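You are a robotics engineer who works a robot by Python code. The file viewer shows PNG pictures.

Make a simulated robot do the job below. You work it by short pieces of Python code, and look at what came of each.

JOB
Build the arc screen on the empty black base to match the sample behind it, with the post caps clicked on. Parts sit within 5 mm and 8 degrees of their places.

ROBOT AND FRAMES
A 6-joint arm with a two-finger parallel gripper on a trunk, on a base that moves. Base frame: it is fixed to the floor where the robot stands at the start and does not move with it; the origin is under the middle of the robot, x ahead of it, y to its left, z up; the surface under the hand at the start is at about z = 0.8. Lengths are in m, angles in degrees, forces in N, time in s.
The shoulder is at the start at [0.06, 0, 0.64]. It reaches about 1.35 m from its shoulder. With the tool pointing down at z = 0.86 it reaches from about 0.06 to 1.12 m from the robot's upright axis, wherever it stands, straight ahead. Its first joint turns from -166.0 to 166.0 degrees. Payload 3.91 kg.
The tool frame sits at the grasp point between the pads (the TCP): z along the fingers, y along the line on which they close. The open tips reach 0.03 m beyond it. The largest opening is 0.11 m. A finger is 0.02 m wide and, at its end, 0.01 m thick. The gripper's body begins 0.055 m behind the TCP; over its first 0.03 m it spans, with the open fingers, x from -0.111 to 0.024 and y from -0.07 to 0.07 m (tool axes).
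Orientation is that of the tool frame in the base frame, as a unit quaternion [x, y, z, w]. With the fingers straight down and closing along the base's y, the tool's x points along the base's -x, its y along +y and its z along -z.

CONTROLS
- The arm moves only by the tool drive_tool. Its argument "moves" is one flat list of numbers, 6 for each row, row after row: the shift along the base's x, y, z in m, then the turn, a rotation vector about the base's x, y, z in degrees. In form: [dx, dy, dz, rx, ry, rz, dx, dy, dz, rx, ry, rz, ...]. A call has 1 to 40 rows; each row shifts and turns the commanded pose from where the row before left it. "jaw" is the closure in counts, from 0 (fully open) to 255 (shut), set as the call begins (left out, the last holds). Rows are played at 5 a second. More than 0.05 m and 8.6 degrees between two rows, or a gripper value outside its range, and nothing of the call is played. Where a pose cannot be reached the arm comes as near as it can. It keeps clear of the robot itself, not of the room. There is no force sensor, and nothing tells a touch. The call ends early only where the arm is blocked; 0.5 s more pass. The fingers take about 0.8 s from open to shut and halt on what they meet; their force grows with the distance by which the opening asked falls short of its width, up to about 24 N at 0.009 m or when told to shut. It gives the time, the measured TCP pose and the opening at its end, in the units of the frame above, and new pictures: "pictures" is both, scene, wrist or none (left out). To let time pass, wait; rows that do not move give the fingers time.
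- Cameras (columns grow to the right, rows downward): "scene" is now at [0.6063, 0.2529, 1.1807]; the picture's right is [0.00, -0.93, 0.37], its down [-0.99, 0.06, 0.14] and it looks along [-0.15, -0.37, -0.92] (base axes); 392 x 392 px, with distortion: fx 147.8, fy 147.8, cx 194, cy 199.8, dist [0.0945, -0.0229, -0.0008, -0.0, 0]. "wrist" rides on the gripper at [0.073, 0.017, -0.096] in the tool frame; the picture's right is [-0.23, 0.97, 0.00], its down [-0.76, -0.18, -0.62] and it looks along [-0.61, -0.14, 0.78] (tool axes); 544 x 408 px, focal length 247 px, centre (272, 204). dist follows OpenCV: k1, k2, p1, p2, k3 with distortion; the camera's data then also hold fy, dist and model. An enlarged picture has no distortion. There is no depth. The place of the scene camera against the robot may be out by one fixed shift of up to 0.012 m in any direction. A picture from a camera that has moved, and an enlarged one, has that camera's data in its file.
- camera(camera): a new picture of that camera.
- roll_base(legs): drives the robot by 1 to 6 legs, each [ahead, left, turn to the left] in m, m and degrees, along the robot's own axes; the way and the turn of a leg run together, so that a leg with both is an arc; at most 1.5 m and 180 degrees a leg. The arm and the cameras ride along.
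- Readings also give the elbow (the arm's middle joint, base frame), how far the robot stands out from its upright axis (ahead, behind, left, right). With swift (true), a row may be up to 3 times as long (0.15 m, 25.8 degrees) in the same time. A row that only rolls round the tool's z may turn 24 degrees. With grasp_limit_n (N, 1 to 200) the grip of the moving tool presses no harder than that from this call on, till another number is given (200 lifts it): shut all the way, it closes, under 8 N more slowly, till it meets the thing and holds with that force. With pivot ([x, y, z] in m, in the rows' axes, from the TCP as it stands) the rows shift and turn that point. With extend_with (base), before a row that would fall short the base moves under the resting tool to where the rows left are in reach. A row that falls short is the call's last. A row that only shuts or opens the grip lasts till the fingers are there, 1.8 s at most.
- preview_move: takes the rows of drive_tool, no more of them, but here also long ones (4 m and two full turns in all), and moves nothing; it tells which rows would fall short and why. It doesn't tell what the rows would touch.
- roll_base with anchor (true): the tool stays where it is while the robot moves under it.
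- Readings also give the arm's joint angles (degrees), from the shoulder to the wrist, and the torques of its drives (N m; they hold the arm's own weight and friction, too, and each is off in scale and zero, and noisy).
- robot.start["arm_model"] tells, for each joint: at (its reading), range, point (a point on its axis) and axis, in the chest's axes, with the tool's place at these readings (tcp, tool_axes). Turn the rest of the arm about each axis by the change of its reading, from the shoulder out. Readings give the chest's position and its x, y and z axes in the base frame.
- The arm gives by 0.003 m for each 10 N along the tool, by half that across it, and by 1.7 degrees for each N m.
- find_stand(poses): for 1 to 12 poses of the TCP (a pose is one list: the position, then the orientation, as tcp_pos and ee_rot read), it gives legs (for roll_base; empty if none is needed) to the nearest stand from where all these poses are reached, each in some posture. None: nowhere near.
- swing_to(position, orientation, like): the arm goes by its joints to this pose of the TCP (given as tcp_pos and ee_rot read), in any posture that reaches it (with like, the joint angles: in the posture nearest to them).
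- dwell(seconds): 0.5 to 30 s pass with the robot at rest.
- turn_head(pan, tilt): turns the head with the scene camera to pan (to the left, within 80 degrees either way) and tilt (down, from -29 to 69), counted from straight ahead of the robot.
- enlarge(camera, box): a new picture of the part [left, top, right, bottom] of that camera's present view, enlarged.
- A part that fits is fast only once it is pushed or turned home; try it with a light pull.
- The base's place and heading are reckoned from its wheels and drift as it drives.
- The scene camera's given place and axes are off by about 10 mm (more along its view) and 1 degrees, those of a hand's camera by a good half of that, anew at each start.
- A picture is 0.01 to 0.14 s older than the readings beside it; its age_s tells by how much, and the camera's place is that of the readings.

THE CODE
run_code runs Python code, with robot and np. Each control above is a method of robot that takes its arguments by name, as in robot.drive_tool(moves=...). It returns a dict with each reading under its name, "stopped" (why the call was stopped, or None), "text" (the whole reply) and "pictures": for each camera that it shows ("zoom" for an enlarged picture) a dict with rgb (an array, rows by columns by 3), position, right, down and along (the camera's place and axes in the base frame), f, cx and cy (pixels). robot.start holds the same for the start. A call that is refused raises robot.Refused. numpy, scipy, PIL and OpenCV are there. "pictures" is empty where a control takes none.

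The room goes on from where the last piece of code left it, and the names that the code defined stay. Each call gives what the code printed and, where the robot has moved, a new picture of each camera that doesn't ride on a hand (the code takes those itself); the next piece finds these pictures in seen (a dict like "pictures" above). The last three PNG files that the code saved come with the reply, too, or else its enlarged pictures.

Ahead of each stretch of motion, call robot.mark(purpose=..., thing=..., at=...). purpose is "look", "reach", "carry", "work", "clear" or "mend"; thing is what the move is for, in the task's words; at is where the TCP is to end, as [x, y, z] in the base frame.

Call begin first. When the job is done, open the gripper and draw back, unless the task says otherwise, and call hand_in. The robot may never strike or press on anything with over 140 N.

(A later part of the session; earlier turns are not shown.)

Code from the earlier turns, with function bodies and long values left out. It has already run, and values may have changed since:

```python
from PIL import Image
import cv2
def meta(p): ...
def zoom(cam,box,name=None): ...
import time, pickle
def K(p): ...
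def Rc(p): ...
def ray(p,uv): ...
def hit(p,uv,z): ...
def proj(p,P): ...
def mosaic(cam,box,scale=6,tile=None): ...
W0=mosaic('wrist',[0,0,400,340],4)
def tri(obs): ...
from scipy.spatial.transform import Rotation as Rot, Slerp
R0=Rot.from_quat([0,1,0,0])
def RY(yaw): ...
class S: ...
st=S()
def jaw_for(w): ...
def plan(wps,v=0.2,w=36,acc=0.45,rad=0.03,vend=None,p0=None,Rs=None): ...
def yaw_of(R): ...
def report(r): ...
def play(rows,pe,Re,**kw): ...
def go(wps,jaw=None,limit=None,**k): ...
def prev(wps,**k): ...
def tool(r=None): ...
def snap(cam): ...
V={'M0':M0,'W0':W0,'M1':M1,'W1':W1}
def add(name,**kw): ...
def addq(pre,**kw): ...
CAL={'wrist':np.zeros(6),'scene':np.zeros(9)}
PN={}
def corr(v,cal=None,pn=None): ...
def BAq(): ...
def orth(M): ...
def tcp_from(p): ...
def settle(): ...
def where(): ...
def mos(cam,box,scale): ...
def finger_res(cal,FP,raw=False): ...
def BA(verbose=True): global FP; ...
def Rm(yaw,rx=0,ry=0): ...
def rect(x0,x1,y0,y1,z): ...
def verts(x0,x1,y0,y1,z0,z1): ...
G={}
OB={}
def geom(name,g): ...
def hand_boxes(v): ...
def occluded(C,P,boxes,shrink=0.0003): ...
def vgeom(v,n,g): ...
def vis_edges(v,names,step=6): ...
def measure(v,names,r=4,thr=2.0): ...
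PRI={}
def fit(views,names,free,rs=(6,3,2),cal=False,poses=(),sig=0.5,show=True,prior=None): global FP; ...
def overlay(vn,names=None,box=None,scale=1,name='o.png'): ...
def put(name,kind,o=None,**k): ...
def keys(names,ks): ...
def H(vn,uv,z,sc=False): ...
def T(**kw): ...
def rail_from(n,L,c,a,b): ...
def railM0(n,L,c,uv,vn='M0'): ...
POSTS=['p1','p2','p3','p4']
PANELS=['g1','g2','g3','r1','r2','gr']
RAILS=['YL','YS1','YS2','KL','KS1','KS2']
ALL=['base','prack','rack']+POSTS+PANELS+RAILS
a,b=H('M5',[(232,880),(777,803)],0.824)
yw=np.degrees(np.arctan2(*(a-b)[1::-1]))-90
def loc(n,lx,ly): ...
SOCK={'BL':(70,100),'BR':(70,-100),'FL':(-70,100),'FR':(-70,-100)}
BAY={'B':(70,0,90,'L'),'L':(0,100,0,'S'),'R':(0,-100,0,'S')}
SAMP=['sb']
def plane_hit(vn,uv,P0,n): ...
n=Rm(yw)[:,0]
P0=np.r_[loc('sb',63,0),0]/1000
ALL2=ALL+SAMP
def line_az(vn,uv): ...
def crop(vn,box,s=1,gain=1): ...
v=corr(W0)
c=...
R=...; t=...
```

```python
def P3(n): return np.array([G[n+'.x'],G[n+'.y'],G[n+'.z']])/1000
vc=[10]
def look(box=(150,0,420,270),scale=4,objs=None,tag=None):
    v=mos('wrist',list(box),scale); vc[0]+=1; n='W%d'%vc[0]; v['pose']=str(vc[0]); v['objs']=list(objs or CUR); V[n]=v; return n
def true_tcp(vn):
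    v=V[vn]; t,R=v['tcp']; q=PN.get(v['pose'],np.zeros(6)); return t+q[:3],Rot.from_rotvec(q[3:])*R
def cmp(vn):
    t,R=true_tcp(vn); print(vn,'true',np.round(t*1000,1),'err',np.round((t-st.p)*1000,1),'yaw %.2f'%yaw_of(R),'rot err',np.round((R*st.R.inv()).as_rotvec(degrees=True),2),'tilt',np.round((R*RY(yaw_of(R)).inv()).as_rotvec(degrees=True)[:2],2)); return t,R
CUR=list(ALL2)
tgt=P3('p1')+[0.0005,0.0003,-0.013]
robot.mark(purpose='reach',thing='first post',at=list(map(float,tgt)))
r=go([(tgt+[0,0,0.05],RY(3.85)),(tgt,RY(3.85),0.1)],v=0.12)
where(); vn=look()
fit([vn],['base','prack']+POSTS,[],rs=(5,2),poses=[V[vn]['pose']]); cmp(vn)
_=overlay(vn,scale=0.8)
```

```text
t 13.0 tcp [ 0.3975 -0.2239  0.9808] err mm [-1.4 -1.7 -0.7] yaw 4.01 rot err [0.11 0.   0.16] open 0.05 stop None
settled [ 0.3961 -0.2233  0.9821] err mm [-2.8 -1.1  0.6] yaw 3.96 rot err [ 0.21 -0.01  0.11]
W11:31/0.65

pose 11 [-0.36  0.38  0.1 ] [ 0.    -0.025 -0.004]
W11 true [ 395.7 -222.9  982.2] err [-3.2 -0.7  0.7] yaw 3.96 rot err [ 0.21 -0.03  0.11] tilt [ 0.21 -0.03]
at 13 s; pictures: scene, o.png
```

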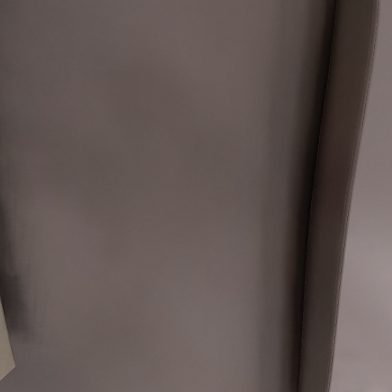

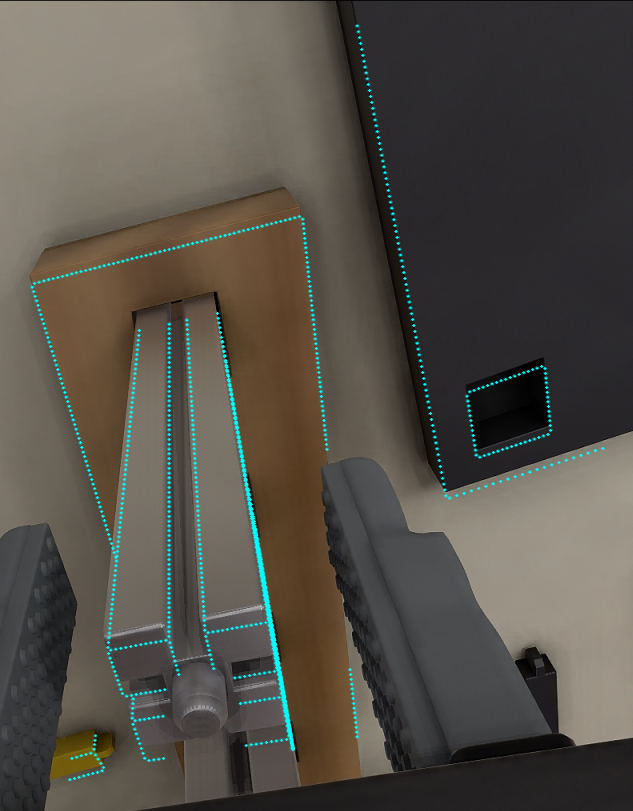

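```python
src=open('edge.py').read().replace("res+=[pn[p][:3]/0.0004,pn[p][3:]/0.001]","res+=[(pn[p][:3]-PM.get(p,Z6)[:3])/PS[0],(pn[p][3:]-PM.get(p,Z6)[3:])/PS[1]]")
open('edge.py','w').write(src)
def reload_edge():
    keep=(G,OB,PRI); exec(open('edge.py').read(),globals()); globals().update(G=keep[0],OB=keep[1],PRI=keep[2])
reload_edge(); Z6=np.zeros(6); PM={}; PS=[0.0012,0.002]
CMD={'0':(np.array(robot.start['tcp_pos']),Rot.from_quat(robot.start['ee_rot'])),'1':(np.array([0.45,0.04,1.15]),RY(1.5)),'4':(np.array([0.402,-0.219,1.075]),RY(3.6)),'11':(st.p.copy(),st.R)}
RD={'0':tool(robot.start),'1':tool(st.log[0]),'4':tool(st.log[1]),'11':tool(st.log[2])}
PN['11']=np.array([0.002,0.0005,0,0,0,0.])
fit(['W11'],['base','prack']+POSTS,[],rs=(12,6,3),poses=['11'])
PRI.update({'base.px':(140,0.1),'base.py':(200,0.1)})
VS=list(V)
ms=fit(VS,['base','prack','rack']+POSTS+PANELS+RAILS,keys(['base'],'x y z yaw a b px py s')+keys(['prack','rack'],'x y z yaw a b')+keys(POSTS,'x y z yaw rx ry')+['post.w','post.s']+keys(PANELS,'x y z yaw rx')+['panel.S','panel.L','panel.t']+keys(RAILS,'x y z yaw')+keys(['rail'],'S L wk wy'),rs=(4,2),cal=True,poses=['0','1','4','11'])
def table(ps):
    for p in ps:
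        v=[v for v in V.values() if v['pose']==p and v['cam']=='wrist'][0]; t,R=v['tcp']; q=PN[p]; tt=t+q[:3]; RR=Rot.from_rotvec(q[3:])*R
        f=lambda a: (np.round((tt-a[0])*1000,1),np.round((RR*a[1].inv()).as_rotvec(degrees=True),2))
        print(p,'true-cmd',*f(CMD[p]),'| true-tcp',*f(RD[p]),'| true-cam',*f(v['tcp']))
table(['0','1','4','11'])
```

```text
W11:81/0.75

pose 11 [1.29 0.81 1.18] [-0.032 -0.174 -0.151]
M0:396/0.52 W0:206/0.70 M1:288/0.36 W1:378/0.42 M2:223/0.36 M3:223/0.41 W4:159/0.66 M4:172/0.87 M5:20/0.75 W11:83/0.58
base: x=349.75(0.63) y=-33.84(0.61) z=823.38(0.79) yaw=12.43(0.06) a=189.49(0.14) b=249.68(0.16) px=140.03(0.08) py=199.96(0.09) s=24.93(0.05)
prack: x=489.08(0.65) y=-215.99(0.62) z=834.20(0.80) yaw=3.81(0.07) a=239.78(0.17) b=79.92(0.10)
rack: x=624.63(0.66) y=126.34(0.65) z=824.19(0.80) yaw=16.26(0.06) a=300.69(0.28) b=210.13(0.18)
p1: x=399.02(0.64) y=-222.05(0.61) z=994.24(0.78) yaw=4.01(0.13) rx=0.05(0.06) ry=-0.11(0.05)
p2: x=458.96(0.64) y=-218.12(0.61) z=994.23(0.78) yaw=3.78(0.16) rx=0.09(0.07) ry=-0.09(0.05)
p3: x=518.89(0.64) y=-214.12(0.61) z=994.19(0.78) yaw=3.77(0.11) rx=-0.04(0.06) ry=-0.04(0.04)
p4: x=578.81(0.64) y=-210.24(0.62) z=994.07(0.78) yaw=3.72(0.14) rx=-0.02(0.08) ry=-0.06(0.04)
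post: w=23.55(0.03) s=5.30(0.02)
g1: x=499.35(0.63) y=89.68(0.62) z=863.63(0.80) yaw=106.31(0.08) rx=-0.12(0.29)
g2: x=549.48(0.64) y=104.15(0.63) z=863.27(0.81) yaw=106.35(0.08) rx=0.07(0.28)
g3: x=599.66(0.65) y=118.72(0.64) z=863.00(0.82) yaw=106.37(0.07) rx=0.84(0.37)
r1: x=649.67(0.68) y=133.32(0.67) z=883.31(0.90) yaw=106.40(0.13) rx=-0.51(0.36)
r2: x=700.26(0.67) y=148.31(0.67) z=882.47(0.83) yaw=106.32(0.09) rx=0.49(0.26)
gr: x=750.38(0.70) y=163.15(0.69) z=882.89(0.91) yaw=106.22(0.08) rx=0.95(0.41)
panel: S=128.30(0.17) L=188.45(0.18) t=3.96(0.04)
YL: x=656.88(0.76) y=380.60(0.71) z=813.15(0.86) yaw=19.82(0.08)
YS1: x=522.65(0.76) y=404.81(0.69) z=813.21(0.84) yaw=12.77(0.11)
YS2: x=606.76(0.71) y=-346.96(0.68) z=813.25(0.83) yaw=102.65(0.15)
KL: x=659.55(0.66) y=-70.59(0.65) z=812.71(0.80) yaw=9.64(0.08)
KS1: x=586.62(0.70) y=275.15(0.66) z=813.32(0.82) yaw=12.19(0.12)
KS2: x=388.30(0.72) y=326.19(0.66) z=812.60(0.84) yaw=26.75(0.13)
rail: S=113.09(0.15) L=173.11(0.21) wk=13.37(0.07) wy=13.54(0.07)
pose 0 [1.27 1.66 0.92] [ 0.115 -0.02  -0.003]
pose 1 [ 0.68  0.78 -0.09] [ 0.063 -0.014  0.04 ]
pose 4 [ 0.62  0.54 -0.09] [ 0.018 -0.022  0.088]
pose 11 [2.1  1.25 0.47] [-0.034 -0.196 -0.061]
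wrist [-4.0083  1.4686 -7.7356] [-0.0486 -0.4925 -0.3076] []
scene [-10.4269   0.4184  -0.117 ] [-0.7661  0.4107 -0.32  ] [ 1.2531 -1.3894 -7.4821]
sd wrist [0.0944 0.3106 0.4347]
0 true-cmd [1.2 1.6 0.9] [ 0.11  0.03 -0.01] | true-tcp [1.2 1.6 0.9] [ 0.11  0.03 -0.01] | true-cam [1.3 1.7 0.9] [ 0.12 -0.02 -0.  ]
1 true-cmd [0.7 0.2 0.5] [ 0.18 -0.06 -0.08] | true-tcp [ 0.7  0.9 -0.1] [ 0.07 -0.06  0.04] | true-cam [ 0.7  0.8 -0.1] [ 0.06 -0.01  0.04]
4 true-cmd [-0.4 -0.3  0.9] [ 0.31 -0.3  -0.08] | true-tcp [ 1.4  2.9 -0.8] [ 0.08 -0.31 -0.03] | true-cam [ 0.6  0.5 -0.1] [ 0.02 -0.02  0.09]
11 true-cmd [-0.7  0.2  1.1] [ 0.17 -0.2   0.05] | true-tcp [0.7 1.9 1.8] [ 0.06 -0.21 -0.11] | true-cam [2.1 1.2 0.5] [-0.03 -0.2  -0.06]
at 13 s; pictures: none, as the robot has not moved
```

```python
PS[:]=[0.0006,0.002]
def set_prior(p,v,cmd,rd):
    t,R=v['tcp']; w=(0.7,0.15,0.15)
    PM[p]=np.r_[w[0]*(cmd[0]-t)+w[1]*(rd[0]-t),0.4*(cmd[1]*R.inv()).as_rotvec()+0.3*(rd[1]*R.inv()).as_rotvec()]
for p,vn in(('0','W0'),('1','W1'),('4','W4'),('11','W11')): set_prior(p,V[vn],CMD[p],RD[p])
STAT=['base','prack','rack']
ms=fit(VS,STAT+POSTS+PANELS+RAILS,keys(['base'],'x y z yaw a b px py s')+keys(['prack','rack'],'x y z yaw a b')+keys(POSTS,'x y z yaw rx ry')+['post.w','post.s']+keys(PANELS,'x y z yaw rx')+['panel.S','panel.L','panel.t']+keys(RAILS,'x y z yaw')+keys(['rail'],'S L wk wy'),rs=(2,),cal=True,poses=['0','1','4','11'],show=False)
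table(['0','1','4','11']); print({k:round(G[k],2) for k in keys(['base','p1'],'x y z yaw')})
st.off=np.zeros(6)
def look(box=(150,0,420,270),scale=4,objs=None):
    v=mos('wrist',list(box),scale); vc[0]+=1; n='W%d'%vc[0]; p=v['pose']=str(vc[0]); v['objs']=list(objs or CUR); V[n]=v
    CMD[p]=(st.p.copy(),st.R); RD[p]=tool(); set_prior(p,v,CMD[p],RD[p]); PN[p]=PM[p].copy(); return n
def objpose(n): return P3(n),Rot.from_matrix(Rm(G[n+'.yaw'],G.get(n+'.rx',0),G.get(n+'.ry',0)))
def setpose(n,p,R):
    yaw,ry,rx=R.as_euler('ZYX',degrees=True); G.update({n+'.x':p[0]*1000,n+'.y':p[1]*1000,n+'.z':p[2]*1000,n+'.yaw':yaw,n+'.rx':rx,n+'.ry':ry})
def inhand(n,vn):
    t,R=true_tcp(vn); p,Ro=objpose(n); return R.inv().apply(p-t),R.inv()*Ro
def show_ih(ih): print('in hand mm',np.round(ih[0]*1000,2),'rot',np.round((R0*ih[1]).as_euler('ZYX',degrees=True),2))
st.ih=inhand('p1','W11'); show_ih(st.ih)
robot.mark(purpose='carry',thing='first post',at=[*map(float,loc('base',70,100)/1000),0.982])
r=robot.drive_tool(moves=[0]*6,jaw=255); st.last=r; report(r)
sock=lambda k: np.r_[loc('base',*SOCK[k]),G['base.z']]/1000
z0=st.p[2]; ih=st.ih; Rt=RY(G['base.yaw'])
tg=sock('BL')-Rt.apply([ih[0][0],0,0]); tg[2]=z0+0.029
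r=go([(st.p+[0,0,0.034],None,0.07),(st.p+[0,0.004,0.062],None),(np.r_[tg[0],tg[1]-0.03,z0+0.056],Rt),(tg,Rt,0.1)],rad=0.02)
CUR.remove('p1'); vn=look((100,0,460,300)); Image.fromarray(V[vn]['rgb']).resize((1008,840),Image.LANCZOS).save('a.png')
```

```text
0 true-cmd [0.6 1.  0.2] [0.1  0.05 0.05] | true-tcp [0.6 1.  0.2] [0.1  0.05 0.05] | true-cam [0.7 1.1 0.2] [0.1  0.   0.06]
1 true-cmd [ 0.5 -0.3 -0.2] [ 0.16 -0.04 -0.02] | true-tcp [ 0.5  0.4 -0.8] [ 0.05 -0.04  0.1 ] | true-cam [ 0.4  0.3 -0.8] [0.04 0.01 0.1 ]
4 true-cmd [-0.3 -0.6  0.3] [ 0.25 -0.26 -0.02] | true-tcp [ 1.5  2.6 -1.4] [ 0.03 -0.27  0.03] | true-cam [ 0.7  0.2 -0.6] [-0.03  0.02  0.14]
11 true-cmd [-0.7 -0.3  0.6] [ 0.12 -0.17  0.1 ] | true-tcp [0.7 1.5 1.2] [ 0.01 -0.17 -0.06] | true-cam [ 2.2  0.8 -0.1] [-0.08 -0.17 -0.01]
{'base.x': 349.51, 'base.y': -34.51, 'base.z': 822.8, 'base.yaw': 12.48, 'p1.x': 399.06, 'p1.y': -222.47, 'p1.z': 993.72, 'p1.yaw': 4.06}
in hand mm [ -0.88  -0.05 -11.69] rot [ 0.11  0.11 -0.12]
t 13.5 tcp [ 0.3975 -0.2243  0.9808] err mm [-1.4 -2.1 -0.7] yaw 4.01 rot err [0.11 0.   0.16] open 0.0239 stop None
t 16.7 tcp [0.3932 0.0772 1.0115] err mm [-2.2 -0.9  1. ] yaw 12.52 rot err [0.   0.   0.03] open 0.024 stop None
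at 17 s; pictures: scene, a.png
```

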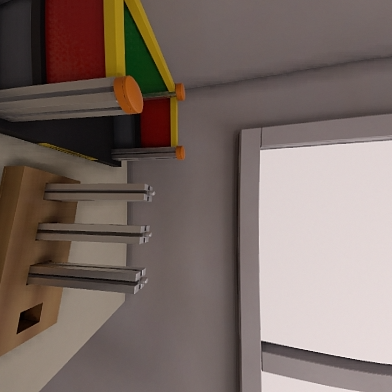

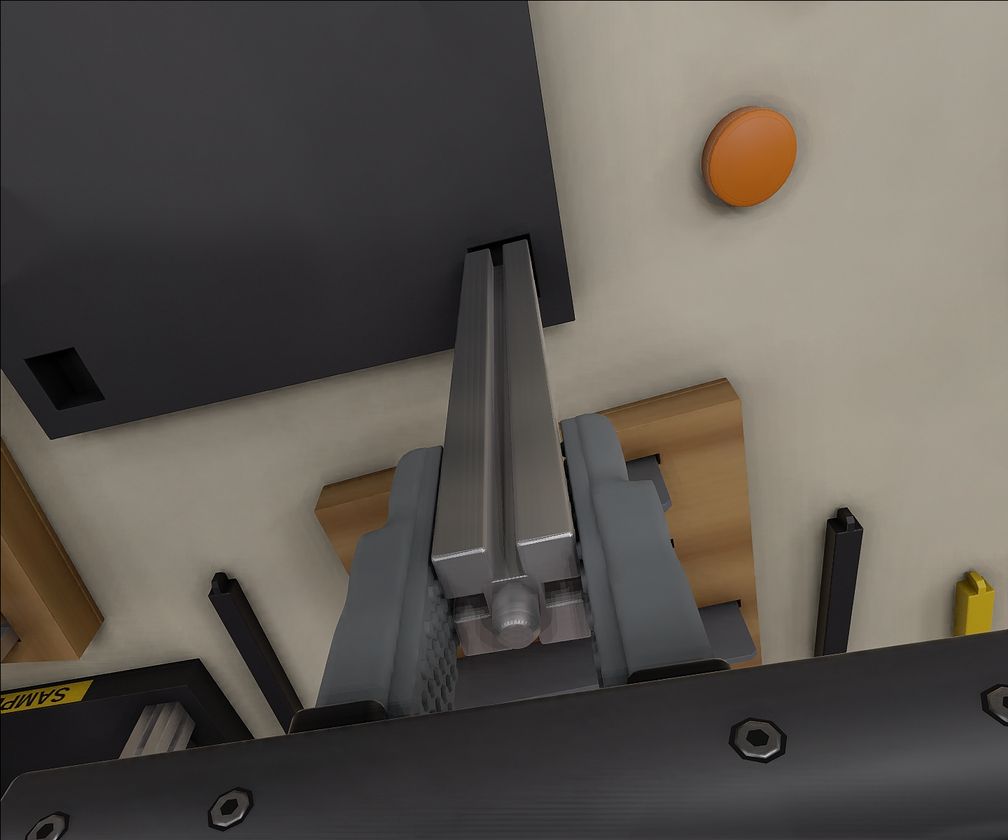

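```python
G['post.L']=190
def hold(n,vn,ih=None,**o):
    ih=ih or st.ih; h=n+'h'+V[vn]['pose']; OB[h]=(OB[n][0],dict(OB[n][1],bottom=1,**o)); t,R=true_tcp(vn); setpose(h,t+R.apply(ih[0]),R*ih[1])
    if h not in V[vn]['objs']: V[vn]['objs'].append(h)
    return h
def locate(vn,names=None,rs=(8,4,2),show=True):
    names=names or [n for n in V[vn]['objs'] if n in STAT+POSTS+PANELS+RAILS+PLACED]
    fit([vn],names,[],rs=rs,poses=[V[vn]['pose']],show=show); return cmp(vn)
PLACED=[]
def post_check(n,vn,k,freeL=False):
    h=hold(n,vn); locate(vn); h=hold(n,vn)
    pr={h+'.x':(G[h+'.x'],0.5),h+'.y':(G[h+'.y'],0.5),h+'.z':(G[h+'.z'],0.5),h+'.yaw':(G[h+'.yaw'],0.3),h+'.rx':(G[h+'.rx'],0.3),h+'.ry':(G[h+'.ry'],0.1 if freeL else 0.3),'post.L':(190,2)}
    fit([vn],[h],keys([h],'x y z yaw rx ry')+(['post.L'] if freeL else []),rs=(5,3,2),prior=pr)
    p,R=objpose(h); foot=p+R.apply([0,0,-G['post.L']/1000]); d=foot-sock(k); Rb=Rm(G['base.yaw'])
    print('foot-socket (base axes) mm',np.round(Rb.T@d*1000,2),'yaw diff %.2f'%(G[h+'.yaw']-G['base.yaw']),'tilt',round(G[h+'.rx'],2),round(G[h+'.ry'],2))
    ih=inhand(h,vn); show_ih(ih); return d,h,ih
d,h,ih=post_check('p1',vn,'BL',True)
_=overlay(vn,box=[600,280,860,480],scale=3)
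```

```text
W12:78/0.42

pose 12 [ 1.68 -0.34  0.3 ] [-0.01   0.006  0.066]
W12 true [ 394.1   77.  1012.3] err [-1.3 -1.1  1.8] yaw 12.47 rot err [ 0.02 -0.02 -0.01] tilt [ 0.02 -0.02]
W12:42/1.04
p1h12: x=395.71(0.21) y=77.02(0.05) z=1023.45(0.24) yaw=12.75(0.20) rx=-0.04(0.05) ry=0.15(0.08)
post: L=191.00(1.22)
foot-socket (base axes) mm [-1.29 -1.24  9.64] yaw diff 0.27 tilt -0.04 0.15
in hand mm [ -1.58  -0.33 -11.16] rot [ 0.28  0.18 -0.06]
at 17 s; pictures: o.png
```

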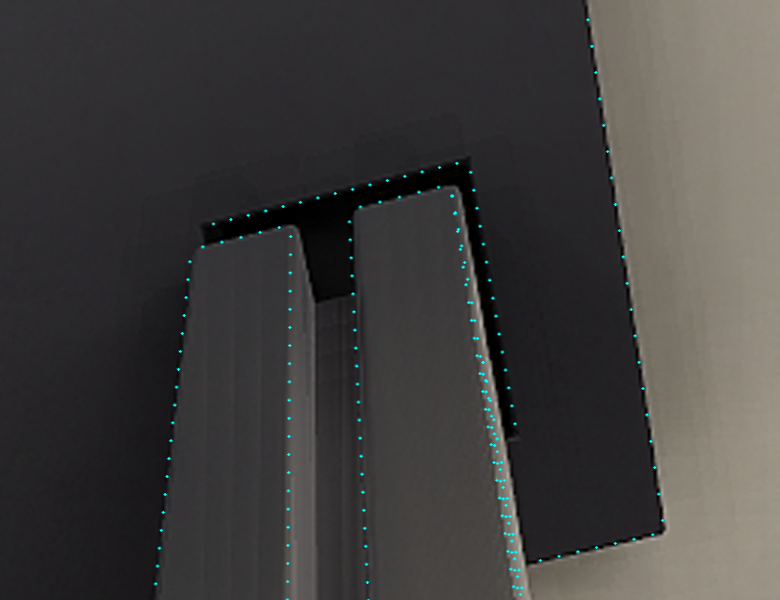

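```python
st.ih=ih
r=go([(st.p-np.r_[d[:2],0.0065],RY(G['base.yaw']-0.15))],v=0.03)
vn=look((100,0,460,300)); d,h,ih=post_check('p1',vn,'BL')
_=overlay(vn,box=[600,280,860,480],scale=2)
```

```text
t 17.5 tcp [0.3949 0.0804 1.0055] err mm [-1.5  0.8  1.5] yaw 12.52 rot err [0.11 0.01 0.18] open 0.024 stop None
W13:71/0.49

pose 13 [0.01 0.79 0.84] [-0.065  0.058  0.025]
W13 true [ 395.6   79.4 1005.6] err [-0.8 -0.2  1.6] yaw 12.49 rot err [ 0.11 -0.02  0.16] tilt [ 0.11 -0.02]
W13:40/1.00
p1h13: x=397.68(0.18) y=79.44(0.05) z=1016.31(0.22) yaw=12.79(0.20) rx=0.03(0.04) ry=0.25(0.05)
foot-socket (base axes) mm [0.84 0.93 2.5 ] yaw diff 0.31 tilt 0.03 0.25
in hand mm [ -2.04  -0.36 -10.71] rot [ 0.3   0.29 -0.08]
at 17 s; pictures: scene, o.png
```

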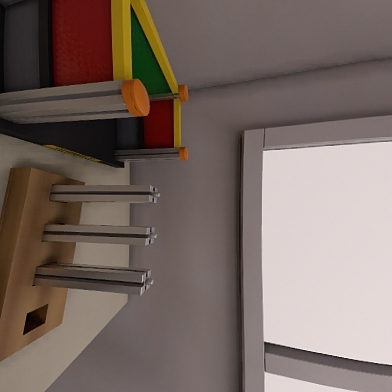

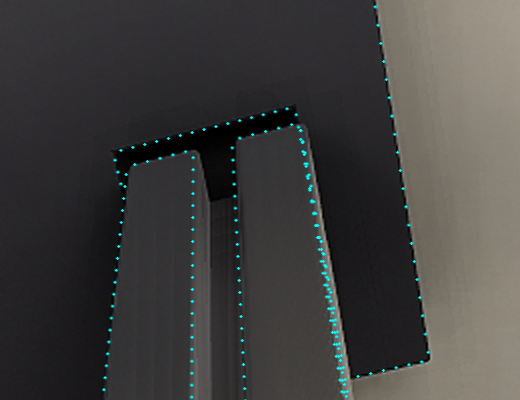

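```python
src=open('edge.py').read().replace("""        B+=[(-5,5,-5,5,-L,0),(-4.5,4.5,-4.5,4.5,0,14.5)]""","""        if o.get('low'):
            E=[]
            for sx in(1,-1):
                for sy in(1,-1): E+=[((sx*w,sy*w,-L),(sx*w,sy*w,-L+60)),((sx*s,sy*w,-L),(sx*s,sy*w,-L+60)),((sx*s,sy*w,-L),(sx*w,sy*w,-L))]
        B+=[(-5,5,-5,5,-L,0),(-4,4,-4,4,0,9.5)]""")
open('edge.py','w').write(src); reload_edge()
G['post.L']=190; st.ih=inhand('p1','W11')
def post_check(n,vn,k,show=False):
    h=hold(n,vn,low=1); locate(vn,show=show); h=hold(n,vn,low=1)
    w0=G['post.w']; G['post.w']=23.75
    fit([vn],[h],keys([h],'rx ry'),rs=(5,3,2),prior={h+'.rx':(G[h+'.rx'],0.5),h+'.ry':(G[h+'.ry'],0.5)},show=show); G['post.w']=w0
    p,R=objpose(h); foot=p+R.apply([0,0,-G['post.L']/1000]); d=foot-sock(k); Rb=Rm(G['base.yaw'])
    print('foot-socket (base axes) mm',np.round(Rb.T@d*1000,2),'yaw diff %.2f'%(G[h+'.yaw']-G['base.yaw']),'tilt',round(G[h+'.rx'],2),round(G[h+'.ry'],2))
    ih=inhand(h,vn); show_ih(ih); return d,h,ih
for n in ('W12','W13'): d,h,ih=post_check('p1',n,'BL',True)
def go(wps,jaw=None,limit=None,rest=0,**k):
    rows,pe,Re=plan(wps,**k); kw={}
    if rest: rows=np.r_[rows,np.zeros((rest,6))]
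    if jaw is not None: kw['jaw']=jaw
    if limit is not None: kw['grasp_limit_n']=limit
    return play(rows,pe,Re,**kw)
r=go([(st.p-np.r_[d[:2],0.0015],None)],v=0.03,rest=2)
vn=look((100,0,460,300)); d,h,ih=post_check('p1',vn,'BL')
_=overlay(vn,box=[600,280,860,480],scale=2)
```

```text
W12:78/0.42

pose 12 [ 1.67 -0.34  0.3 ] [-0.01   0.006  0.066]
W12 true [ 394.1   77.  1012.3] err [-2.3 -2.5  8.3] yaw 12.47 rot err [ 0.02 -0.02  0.14] tilt [ 0.02 -0.02]
W12:4/0.14
p1h12: rx=0.03(0.18) ry=0.03(0.47)
foot-socket (base axes) mm [-1.59 -0.72 11.18] yaw diff 0.09 tilt 0.03 0.03
in hand mm [ -0.88  -0.05 -11.69] rot [0.11 0.06 0.02]
W13:71/0.45

pose 13 [0.02 0.82 0.84] [-0.069  0.059  0.022]
W13 true [ 395.6   79.4 1005.6] err [-0.8 -0.2  1.6] yaw 12.49 rot err [ 0.11 -0.02  0.16] tilt [ 0.11 -0.02]
W13:4/0.16
p1h13: rx=0.12(0.18) ry=0.02(0.47)
foot-socket (base axes) mm [0.47 1.56 4.48] yaw diff 0.11 tilt 0.12 0.02
in hand mm [ -0.88  -0.05 -11.69] rot [0.11 0.06 0.02]
t 18.1 tcp [0.3952 0.0774 1.0032] err mm [-1.1 -0.5  0.7] yaw 12.52 rot err [0.11 0.01 0.18] open 0.024 stop None
W14 true [ 395.7   78.2 1003.7] err [-0.5  0.3  1.2] yaw 12.45 rot err [ 0.11 -0.03  0.12] tilt [ 0.11 -0.03]
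foot-socket (base axes) mm [0.36 0.35 2.57] yaw diff 0.08 tilt 0.11 0.0
in hand mm [ -0.88  -0.05 -11.69] rot [0.11 0.06 0.01]
at 18 s; pictures: scene, o.png
```

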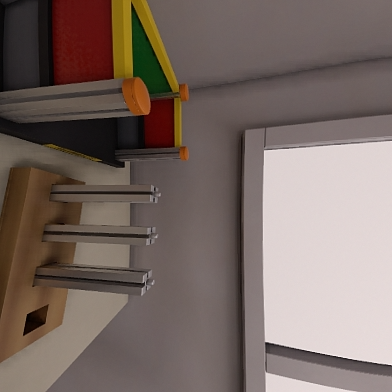

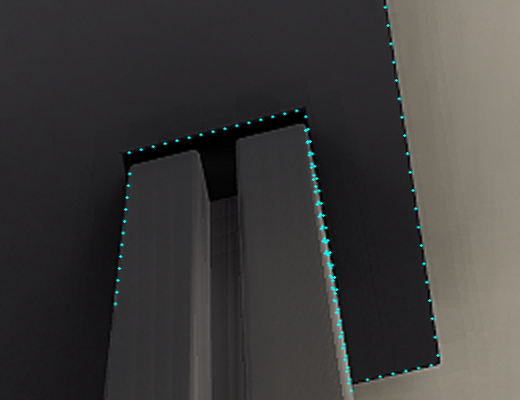

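```python
src=open('edge.py').read().replace("((sx*s,sy*w,-L),(sx*s,sy*w,-L+60)),((sx*s,sy*w,-L),(sx*w,sy*w,-L))]","((sx*w,sy*s,-L),(sx*w,sy*s,-L+60)),((sx*w,sy*s,-L),(sx*w,sy*w,-L))]")
open('edge.py','w').write(src); reload_edge()
for n in ('W12','W13','W14'): d,h,ih=post_check('p1',n,'BL',n=='W14')
_=overlay(vn,box=[660,300,820,420],scale=5)
```

```text
W12 true [ 394.1   77.  1012.3] err [-2.2 -0.9  9.8] yaw 12.47 rot err [ 0.02 -0.02  0.14] tilt [ 0.02 -0.02]
foot-socket (base axes) mm [-1.58 -0.74 11.18] yaw diff 0.09 tilt 0.02 0.03
in hand mm [ -0.88  -0.05 -11.69] rot [0.11 0.05 0.01]
W13 true [ 395.6   79.4 1005.6] err [-0.6  1.5  3.1] yaw 12.49 rot err [ 0.11 -0.02  0.16] tilt [ 0.11 -0.02]
foot-socket (base axes) mm [0.47 1.56 4.48] yaw diff 0.11 tilt 0.12 0.01
in hand mm [ -0.88  -0.05 -11.69] rot [0.11 0.05 0.02]
W14:75/0.44

pose 14 [0.7  0.68 0.29] [0.049 0.001 0.025]
W14 true [ 395.7   78.2 1003.7] err [-0.5  0.3  1.2] yaw 12.45 rot err [ 0.11 -0.03  0.12] tilt [ 0.11 -0.03]
W14:20/0.30
p1h14: rx=0.12(0.02) ry=-0.00(0.03)
foot-socket (base axes) mm [0.37 0.38 2.57] yaw diff 0.08 tilt 0.12 -0.0
in hand mm [ -0.88  -0.05 -11.69] rot [0.11 0.05 0.02]
at 18 s; pictures: o.png
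```

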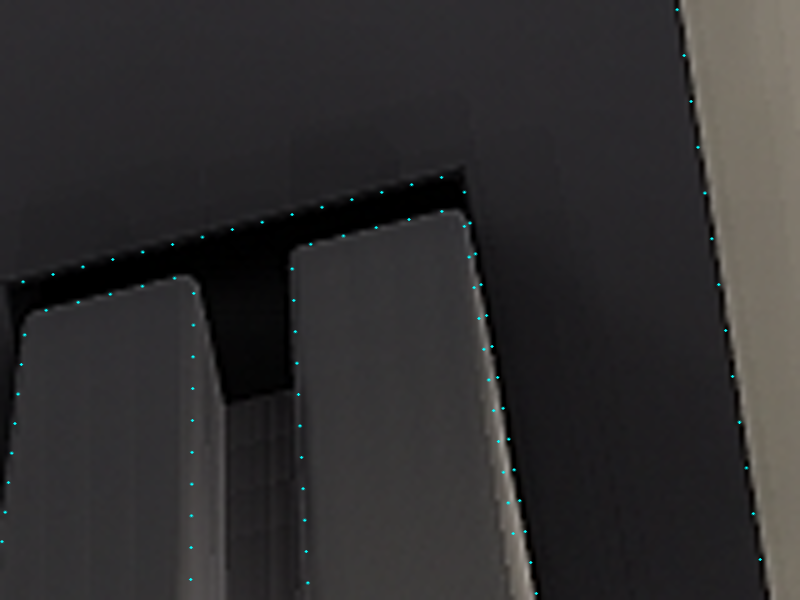

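```python
robot.mark(purpose='work',thing='first post into the back-left socket',at=[float(st.p[0]),float(st.p[1]),0.981])
r=go([(st.p-np.r_[d[:2]*1.1,0.001],None),(st.p-np.r_[d[:2]*1.1,0.010],None)],v=0.02)
print(r['joint torques'])
vn=look((100,0,460,300)); locate(vn,show=False); h=hold('p1',vn)
fit([vn],[h],keys([h],'z rx ry'),rs=(8,3,2)); show_ih(inhand(h,vn))
_=overlay(vn,box=[500,280,940,960],scale=1)
```

```text
t 19.2 tcp [0.3951 0.0764 0.9941] err mm [-0.8 -1.   1.6] yaw 12.52 rot err [0.11 0.01 0.18] open 0.024 stop None
[0.28, -0.76, 0.23, -25.79, -0.48, -0.37, 0.19]
W15 true [395.7  77.8 993.8] err [-0.2  0.3  1.3] yaw 12.46 rot err [ 0.1  -0.    0.13] tilt [ 0.1 -0. ]
W15:32/1.34
p1h15: z=1005.91(0.04) rx=0.25(0.06) ry=1.51(0.18)
in hand mm [ -0.88  -0.05 -12.1 ] rot [0.1  1.54 0.15]
at 19 s; pictures: scene, o.png
```

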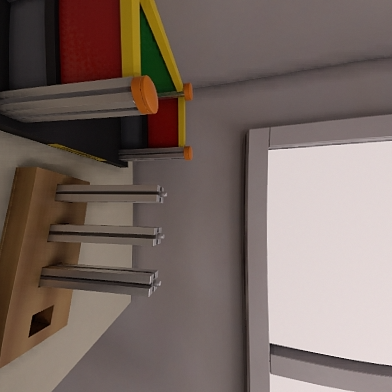

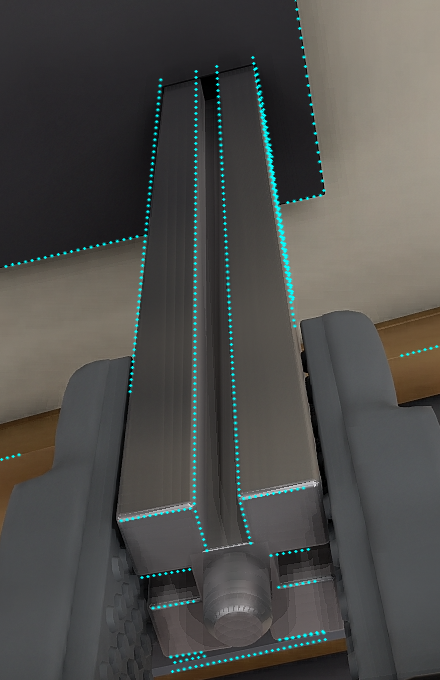

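```python
r=go([(np.r_[st.p[:2],0.9765],None)],v=0.025,rest=1)
print(r['joint torques'])
vn=look((100,0,460,300)); locate(vn,show=False); h=hold('p1',vn)
fit([vn],[h],keys([h],'z'),rs=(8,3,2)); show_ih(inhand(h,vn))
```

```text
t 20.5 tcp [0.3952 0.0757 0.9811] err mm [-0.7 -1.7  4.6] yaw 12.52 rot err [ 0.02 -0.23  0.18] open 0.024 stop None
[0.46, 2.51, 0.14, -20.9, -0.26, 0.15, 0.19]
W16 true [394.8  78.3 981.1] err [-1.2  0.8  4.6] yaw 12.43 rot err [-0.04 -0.35  0.1 ] tilt [-0.04 -0.35]
W16:28/1.04
p1h16: z=993.54(0.04)
in hand mm [ -0.88  -0.06 -12.48] rot [ 0.11  0.11 -0.12]
at 21 s; pictures: scene, 370_zoom.png, 371_zoom.png, 372_zoom.png
```

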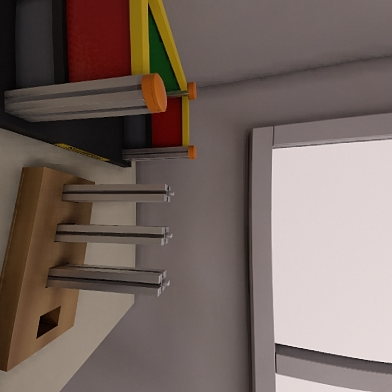

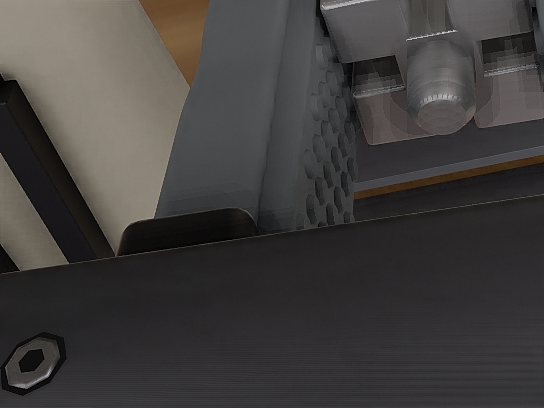

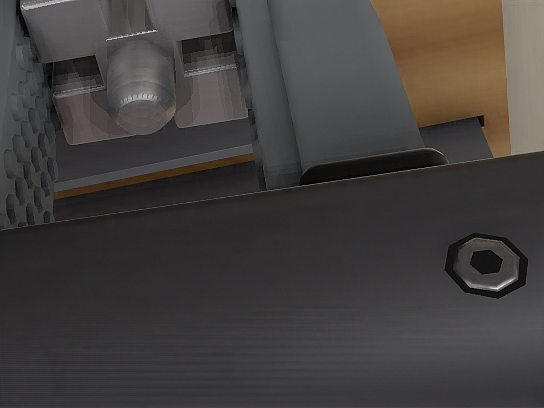

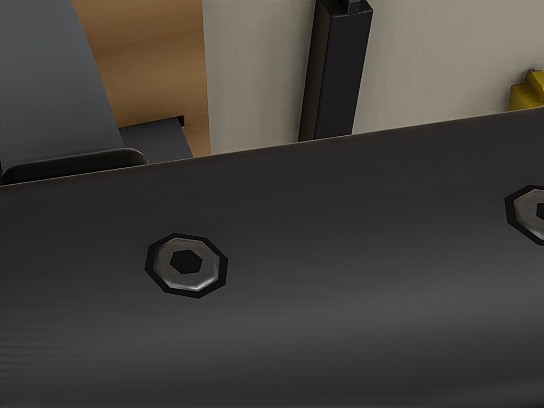

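```python
def tiny(): Image.new('RGB',(8,8)).save('t.png')
def placed(n,kind,o,p,yaw):
    put(n,kind,o,x=p[0]*1000,y=p[1]*1000,z=p[2]*1000,yaw=yaw); CUR.append(n); PLACED.append(n)
placed('BL','post',{},np.r_[sock('BL')[:2],0.9935],G['base.yaw'])
def leave(wps,jaw,up=0.004,**k):
    """open, ease the press, then go on"""
    p0=st.p+[0,0,up]; rows,pe,Re=plan(wps,p0=p0,**k)
    rows=np.r_[[[0,0,up,0,0,0]],np.zeros((1,6)),rows,np.zeros((2,6))]
    return play(rows,pe,Re,jaw=jaw)
def reach_post(n):
    tg=P3(n)+[0.0006,0.0003,-0.0125]; Rg=RY(G['prack.yaw']-0.1)
    robot.mark(purpose='clear',thing='post',at=[float(st.p[0]),float(st.p[1]),1.05])
    r=leave([(np.r_[st.p[:2],1.058],None,0.15),(np.r_[tg[:2],1.058],Rg),(tg,Rg,0.1)],jaw_for(0.05),rad=0.018)
    vn=look((100,0,460,300)); locate(vn); st.ih=inhand(n,vn); show_ih(st.ih); return vn
def reach_post(n):
    tg=P3(n)+[0.0006,0.0003,-0.0125]; Rg=RY(G['prack.yaw']-0.1)
    robot.mark(purpose='clear',thing='post',at=[float(st.p[0]),float(st.p[1]),1.0])
    rows=np.array([[0,0,0.004,0,0,0],[0,0,0.0,0,0,0]]); 
    robot.mark(purpose='reach',thing='next post',at=list(map(float,tg)))
    r=leave([(np.r_[st.p[:2],1.058],None,0.15),(np.r_[tg[:2],1.058],Rg),(tg,Rg,0.1)],jaw_for(0.05),rad=0.018)
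    vn=look((100,0,460,300)); locate(vn); st.ih=inhand(n,vn); show_ih(st.ih); return vn
vn=reach_post('p2')
_=overlay(vn,box=[200,200,1300,1100],scale=0.6)
```

```text
t 24.6 tcp [ 0.458  -0.2194  0.9807] err mm [-1.6 -1.2 -0.5] yaw 4.13 rot err [0.23 0.01 0.35] open 0.0499 stop None
W17:96/0.70

pose 17 [ 1.01  0.67 -0.94] [-0.179 -0.065  0.006]
W17 true [ 459.  -217.7  980.9] err [-0.6  0.5 -0.3] yaw 3.99 rot err [ 0.14 -0.09  0.21] tilt [ 0.14 -0.09]
in hand mm [  0.07  -0.78 -12.8 ] rot [-0.14  0.03 -0.07]
at 25 s; pictures: scene, o.png
```

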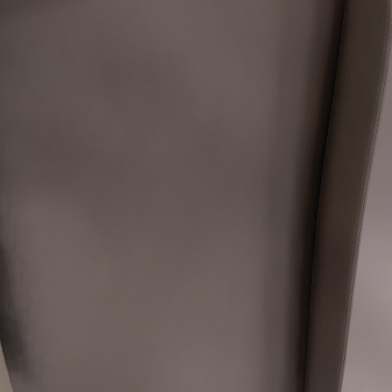

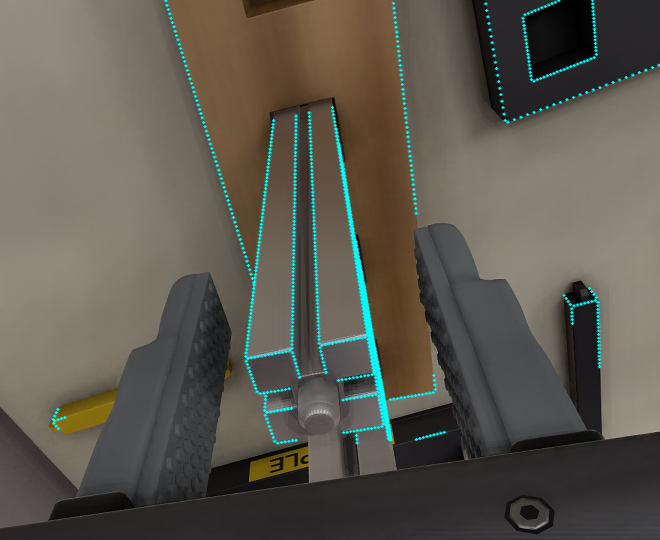

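```python
ARM=np.array([-0.0004,0.0001,0.0010])
def carry_post(n,k,via=None):
    ih=st.ih; e=(R0*ih[1]).as_euler('ZYX',degrees=True); dy=ih[0][1]
    st.ih=ih=(np.array([ih[0][0],-0.00005,ih[0][2]]),R0.inv()*Rot.from_euler('ZYX',[0.11,e[1],0.02],degrees=True))
    Rt=RY(G['base.yaw']-0.2); foot=ih[0]+ih[1].apply([0,0,-0.19])
    tg=sock(k)+[0,0,0.005]-(Rot.from_rotvec([0.08,0,0],degrees=True)*Rt).apply(foot)-ARM
    robot.mark(purpose='carry',thing='post',at=[float(tg[0]),float(tg[1]),0.981])
    sh=st.R.apply([0,dy,0]); play(np.array([np.r_[sh,0,0,0],np.zeros(6),np.zeros(6)]),st.p+sh,st.R,jaw=255)
    z0=st.p[2]; u=(tg-st.p)*[1,1,0]; u/=np.linalg.norm(u)
    wps=[(st.p+[0,0,0.034],None,0.07),(st.p+[0,0,0.062]+u*0.004,None)]
    if via is not None: wps.append((np.r_[via,z0+0.06],None)); u=np.r_[tg[:2]-via,0]; u/=np.linalg.norm(u)
    wps+=[(np.r_[tg[:2]-u[:2]*0.015,z0+0.056],Rt),(tg,Rt,0.08)]
    r=go(wps,rad=0.02,rest=3); CUR.remove(n)
    vn=look((100,0,460,300)); d,h,ih=post_check(n,vn,k,True); overlay(vn,box=[600,280,860,480],scale=2); return vn,d
vn,d=carry_post('p2','FL')
```

```text
t 25.6 tcp [ 0.4591 -0.2216  0.9816] err mm [-0.5 -2.6  0.4] yaw 3.90 rot err [0.34 0.13 0.12] open 0.0239 stop None
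t 30.3 tcp [0.2593 0.0473 1.0033] err mm [-0.8 -0.4 -0.7] yaw 12.52 rot err [-0.01  0.11  0.23] open 0.0239 stop None
W18:62/0.40

pose 18 [0.67 0.93 0.68] [0.016 0.025 0.062]
W18 true [ 259.5   48.3 1004. ] err [-0.6  0.6  0. ] yaw 12.48 rot err [ 0.14 -0.07  0.19] tilt [ 0.14 -0.07]
W18:20/0.23
p2h18: rx=0.15(0.02) ry=0.05(0.03)
foot-socket (base axes) mm [-0.23  0.69  4.05] yaw diff 0.10 tilt 0.15 0.05
in hand mm [  0.07  -0.05 -12.8 ] rot [0.11 0.14 0.03]
at 30 s; pictures: scene, o.png
```

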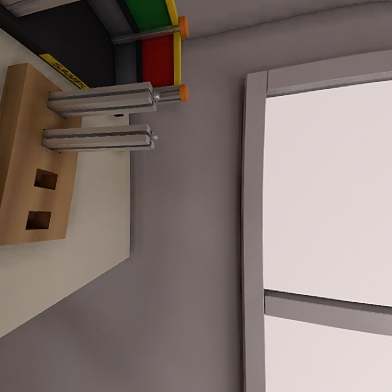

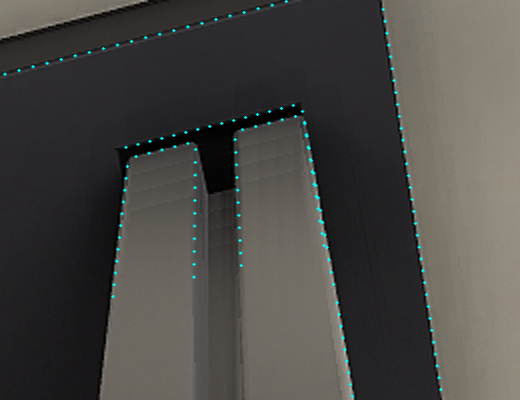

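```python
def insert_post(n,k,vn,d):
    robot.mark(purpose='work',thing='post into its socket',at=[float(st.p[0]-d[0]),float(st.p[1]-d[1]),0.981])
    z_true=true_tcp(vn)[0][2]; ez=z_true-st.p[2]; p0=st.p.copy(); xy=p0[:2]-d[:2]*1.1
    r=go([(np.r_[xy,p0[2]-0.0012],None,0.006),(np.r_[xy,p0[2]-d[2]-0.006],None)],v=0.02,rad=0.0005)
    v2=look((100,0,460,300)); t,R=locate(v2,show=False); h=hold(n,v2); fit([v2],[h],keys([h],'z'),rs=(8,3,2),show=False)
    depth=G['base.z']-(G[h+'.z']-190); print('foot below rim mm %.1f'%depth,r['joint torques'])
    if depth<4: overlay(v2,box=[500,200,940,960]); return False
    zs=0.9935+st.ih[0][2]-ez
    r=go([(np.r_[xy,zs+0.002],None,0.04),(np.r_[xy,zs-0.0035],None,0.02)],rest=1,rad=0.0005)
    v2=look((100,0,460,300)); t,R=locate(v2,show=False); h=hold(n,v2); fit([v2],[h],keys([h],'z'),rs=(8,3,2),show=False)
    print('top z %.1f'%G[h+'.z'],r['joint torques']); tiny()
    placed(k,'post',{},np.r_[sock(k)[:2],0.9935],G['base.yaw']); return True
ok=insert_post('p2','FL',vn,d); print(ok)
```

```text
t 31.5 tcp [0.26   0.0466 0.9955] err mm [-0.5 -0.4  1.6] yaw 12.52 rot err [0.09 0.24 0.23] open 0.0239 stop None
W19 true [260.5  47.4 994.7] err [-0.1  0.4  0.8] yaw 12.40 rot err [0.2  0.02 0.12] tilt [0.2  0.02]
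foot below rim mm 5.8 [0.05, 10.15, -0.05, -26.41, -0.59, -0.7, 0.25]
t 32.5 tcp [0.2598 0.0461 0.9807] err mm [-0.7 -0.9  3.5] yaw 12.52 rot err [0.11 0.01 0.23] open 0.0239 stop None
W20 true [260.4  47.7 980.2] err [-0.2  0.7  3.1] yaw 12.42 rot err [ 0.07 -0.1   0.14] tilt [ 0.07 -0.1 ]
top z 992.5 [0.2, 11.75, 0.3, -20.33, -0.67, -0.36, 0.23]
True
at 33 s; pictures: scene, t.png
```

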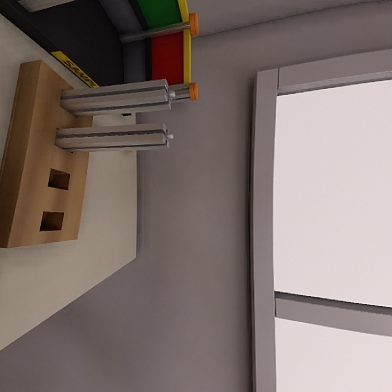

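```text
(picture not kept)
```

```python
ARM=np.array([-0.0004,0.0004,0.0005])
def reach_post(n):
    tg=P3(n)+[0.0006,0.0,-0.0125]; Rg=RY(G['prack.yaw']-0.15)
    robot.mark(purpose='reach',thing='next post',at=list(map(float,tg)))
    r=leave([(np.r_[st.p[:2],1.058],None,0.15),(np.r_[tg[:2],1.058],Rg),(tg,Rg,0.1)],jaw_for(0.05),rad=0.018)
    vn=look((100,0,460,300)); locate(vn); st.ih=inhand(n,vn); show_ih(st.ih); return vn
vn=reach_post('p3')
assert abs(st.ih[0][1])<0.0015 and abs(st.ih[0][0])<0.002
vn,d=carry_post('p3','FR')
```

```text
t 37.7 tcp [ 0.5177 -0.2149  0.9813] err mm [-1.8 -0.5  0.2] yaw 3.78 rot err [-0.01  0.23  0.06] open 0.0496 stop None
W21:88/0.70

pose 21 [ 1.46  0.89 -0.93] [-0.2   -0.131 -0.014]
W21 true [ 519.  -214.2  980.9] err [-0.4  0.2 -0.2] yaw 3.80 rot err [-0.02  0.01  0.07] tilt [-0.02  0.01]
in hand mm [  0.19  -0.2  -12.71] rot [ 0.12 -0.03 -0.03]
t 38.7 tcp [ 0.5173 -0.2153  0.9811] err mm [-2.2 -0.7 -0. ] yaw 3.78 rot err [0.23 0.01 0.06] open 0.0239 stop None
t 42.7 tcp [ 0.3033 -0.1497  1.005 ] err mm [ 0.  -1.8  0.4] yaw 12.40 rot err [0.09 0.24 0.12] open 0.0239 stop None
W22:42/0.28

pose 22 [0.54 1.94 0.13] [-0.224 -0.035 -0.017]
W22 true [ 302.7 -147.3 1005.7] err [-0.5  0.7  1.1] yaw 12.50 rot err [-0.02  0.13  0.22] tilt [-0.02  0.13]
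W22:20/0.40
p3h22: rx=0.01(0.02) ry=-0.02(0.03)
foot-socket (base axes) mm [-0.11 -0.01  5.57] yaw diff 0.13 tilt 0.01 -0.02
in hand mm [  0.19  -0.05 -12.71] rot [ 0.11 -0.15 -0.  ]
at 43 s; pictures: scene, o.png
```

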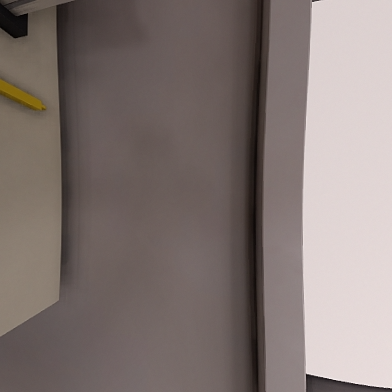

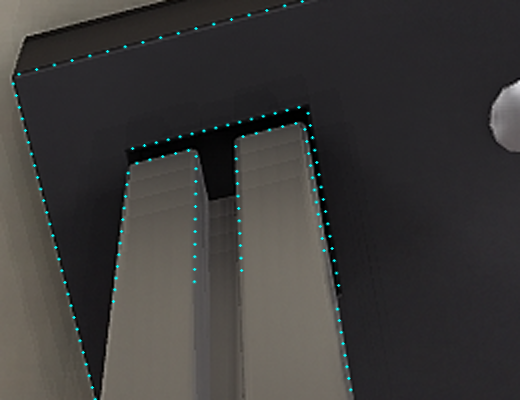

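```python
ok=insert_post('p3','FR',vn,d); assert ok
vn=reach_post('p4')
assert abs(st.ih[0][1])<0.0015 and abs(st.ih[0][0])<0.002
vn,d=carry_post('p4','BR')
```

```text
t 43.8 tcp [ 0.3033 -0.149   0.9945] err mm [-0.1 -1.1  1.5] yaw 12.40 rot err [0.22 0.14 0.12] open 0.0239 stop None
W23 true [ 302.9 -147.   994.7] err [-0.5  0.9  1.7] yaw 12.46 rot err [-0.01  0.07  0.18] tilt [-0.01  0.07]
foot below rim mm 4.7 [0.1, 4.3, 0.25, -26.32, -0.35, -0.45, 0.26]
t 44.8 tcp [ 0.3022 -0.1494  0.9813] err mm [-1.2 -1.5  5.1] yaw 12.40 rot err [0.1  0.13 0.12] open 0.0239 stop None
W24 true [ 302.7 -147.   979.9] err [-0.7  0.9  3.7] yaw 12.51 rot err [-0.07 -0.1   0.23] tilt [-0.07 -0.1 ]
top z 993.3 [-0.2, 6.16, 0.1, -21.27, -0.46, -0.17, 0.29]
t 49.6 tcp [ 0.5782 -0.2126  0.9827] err mm [-1.1 -2.1  1.7] yaw 3.78 rot err [ 0.23 -0.11  0.06] open 0.0498 stop None
W25:89/0.50

pose 25 [ 0.49  0.73 -0.38] [-0.204 -0.014  0.052]
W25 true [ 578.5 -211.2  980.8] err [-0.8 -0.7 -0.2] yaw 3.79 rot err [ 0.03 -0.15  0.07] tilt [ 0.03 -0.15]
in hand mm [ -0.27   0.66 -12.68] rot [-0.    0.1  -0.07]
t 50.5 tcp [ 0.5789 -0.2121  0.9825] err mm [-0.4 -2.3  1.5] yaw 3.78 rot err [0.11 0.   0.06] open 0.0239 stop None
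t 53.4 tcp [ 0.4391 -0.1185  1.0059] err mm [-0.8 -0.8  1.3] yaw 12.52 rot err [0.34 0.04 0.23] open 0.0239 stop None
W26:84/0.51

pose 26 [ 1.43  0.97 -1.32] [-0.252  0.009  0.036]
W26 true [ 439.6 -116.7 1005.2] err [-0.3  0.9  0.5] yaw 12.51 rot err [ 0.12 -0.01  0.23] tilt [ 0.12 -0.01]
W26:21/0.30
p4h26: rx=0.18(0.02) ry=0.04(0.03)
foot-socket (base axes) mm [0.36 0.77 5.04] yaw diff 0.14 tilt 0.18 0.04
in hand mm [ -0.27  -0.05 -12.68] rot [0.11 0.08 0.07]
at 53 s; pictures: scene, t.png, o.png
```

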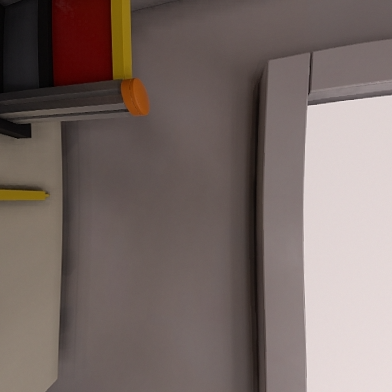

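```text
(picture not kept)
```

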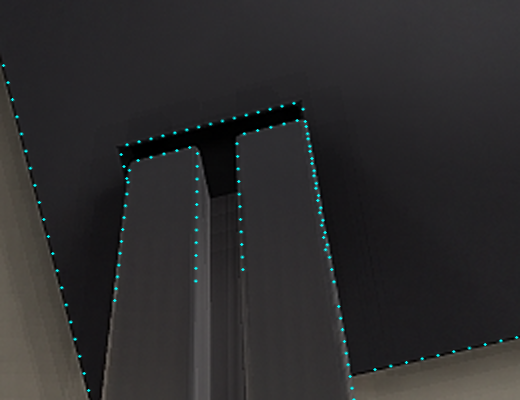

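```python
ok=insert_post('p4','BR',vn,d); print(ok)
def save():
    pickle.dump(dict(G=G,OB=OB,CAL=CAL,PN=PN,CUR=CUR,PLACED=PLACED),open('state.pkl','wb'))
save()
```

```text
t 54.9 tcp [ 0.4392 -0.1195  0.9954] err mm [-0.5 -0.9  1.8] yaw 12.52 rot err [0.23 0.02 0.23] open 0.0239 stop None
W27 true [ 440.2 -117.7  993.7] err [0.4 0.9 0.1] yaw 12.44 rot err [0.12 0.1  0.15] tilt [0.12 0.1 ]
foot below rim mm 6.5 [1.16, -4.59, 0.31, -26.73, -0.37, -0.49, 0.03]
t 56.0 tcp [ 0.438  -0.1194  0.9813] err mm [-1.7 -0.8  4.5] yaw 12.40 rot err [0.11 0.01 0.12] open 0.0239 stop None
W28 true [ 439.3 -117.6  979.4] err [-0.4  1.   2.6] yaw 12.48 rot err [-0.02 -0.14  0.2 ] tilt [-0.02 -0.14]
top z 992.8 [0.43, -2.42, 0.32, -22.66, -0.6, -0.57, 0.2]
True
at 56 s; pictures: scene, t.png
```

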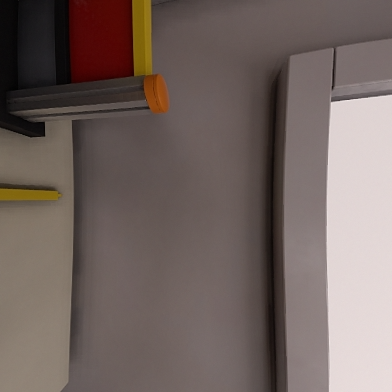

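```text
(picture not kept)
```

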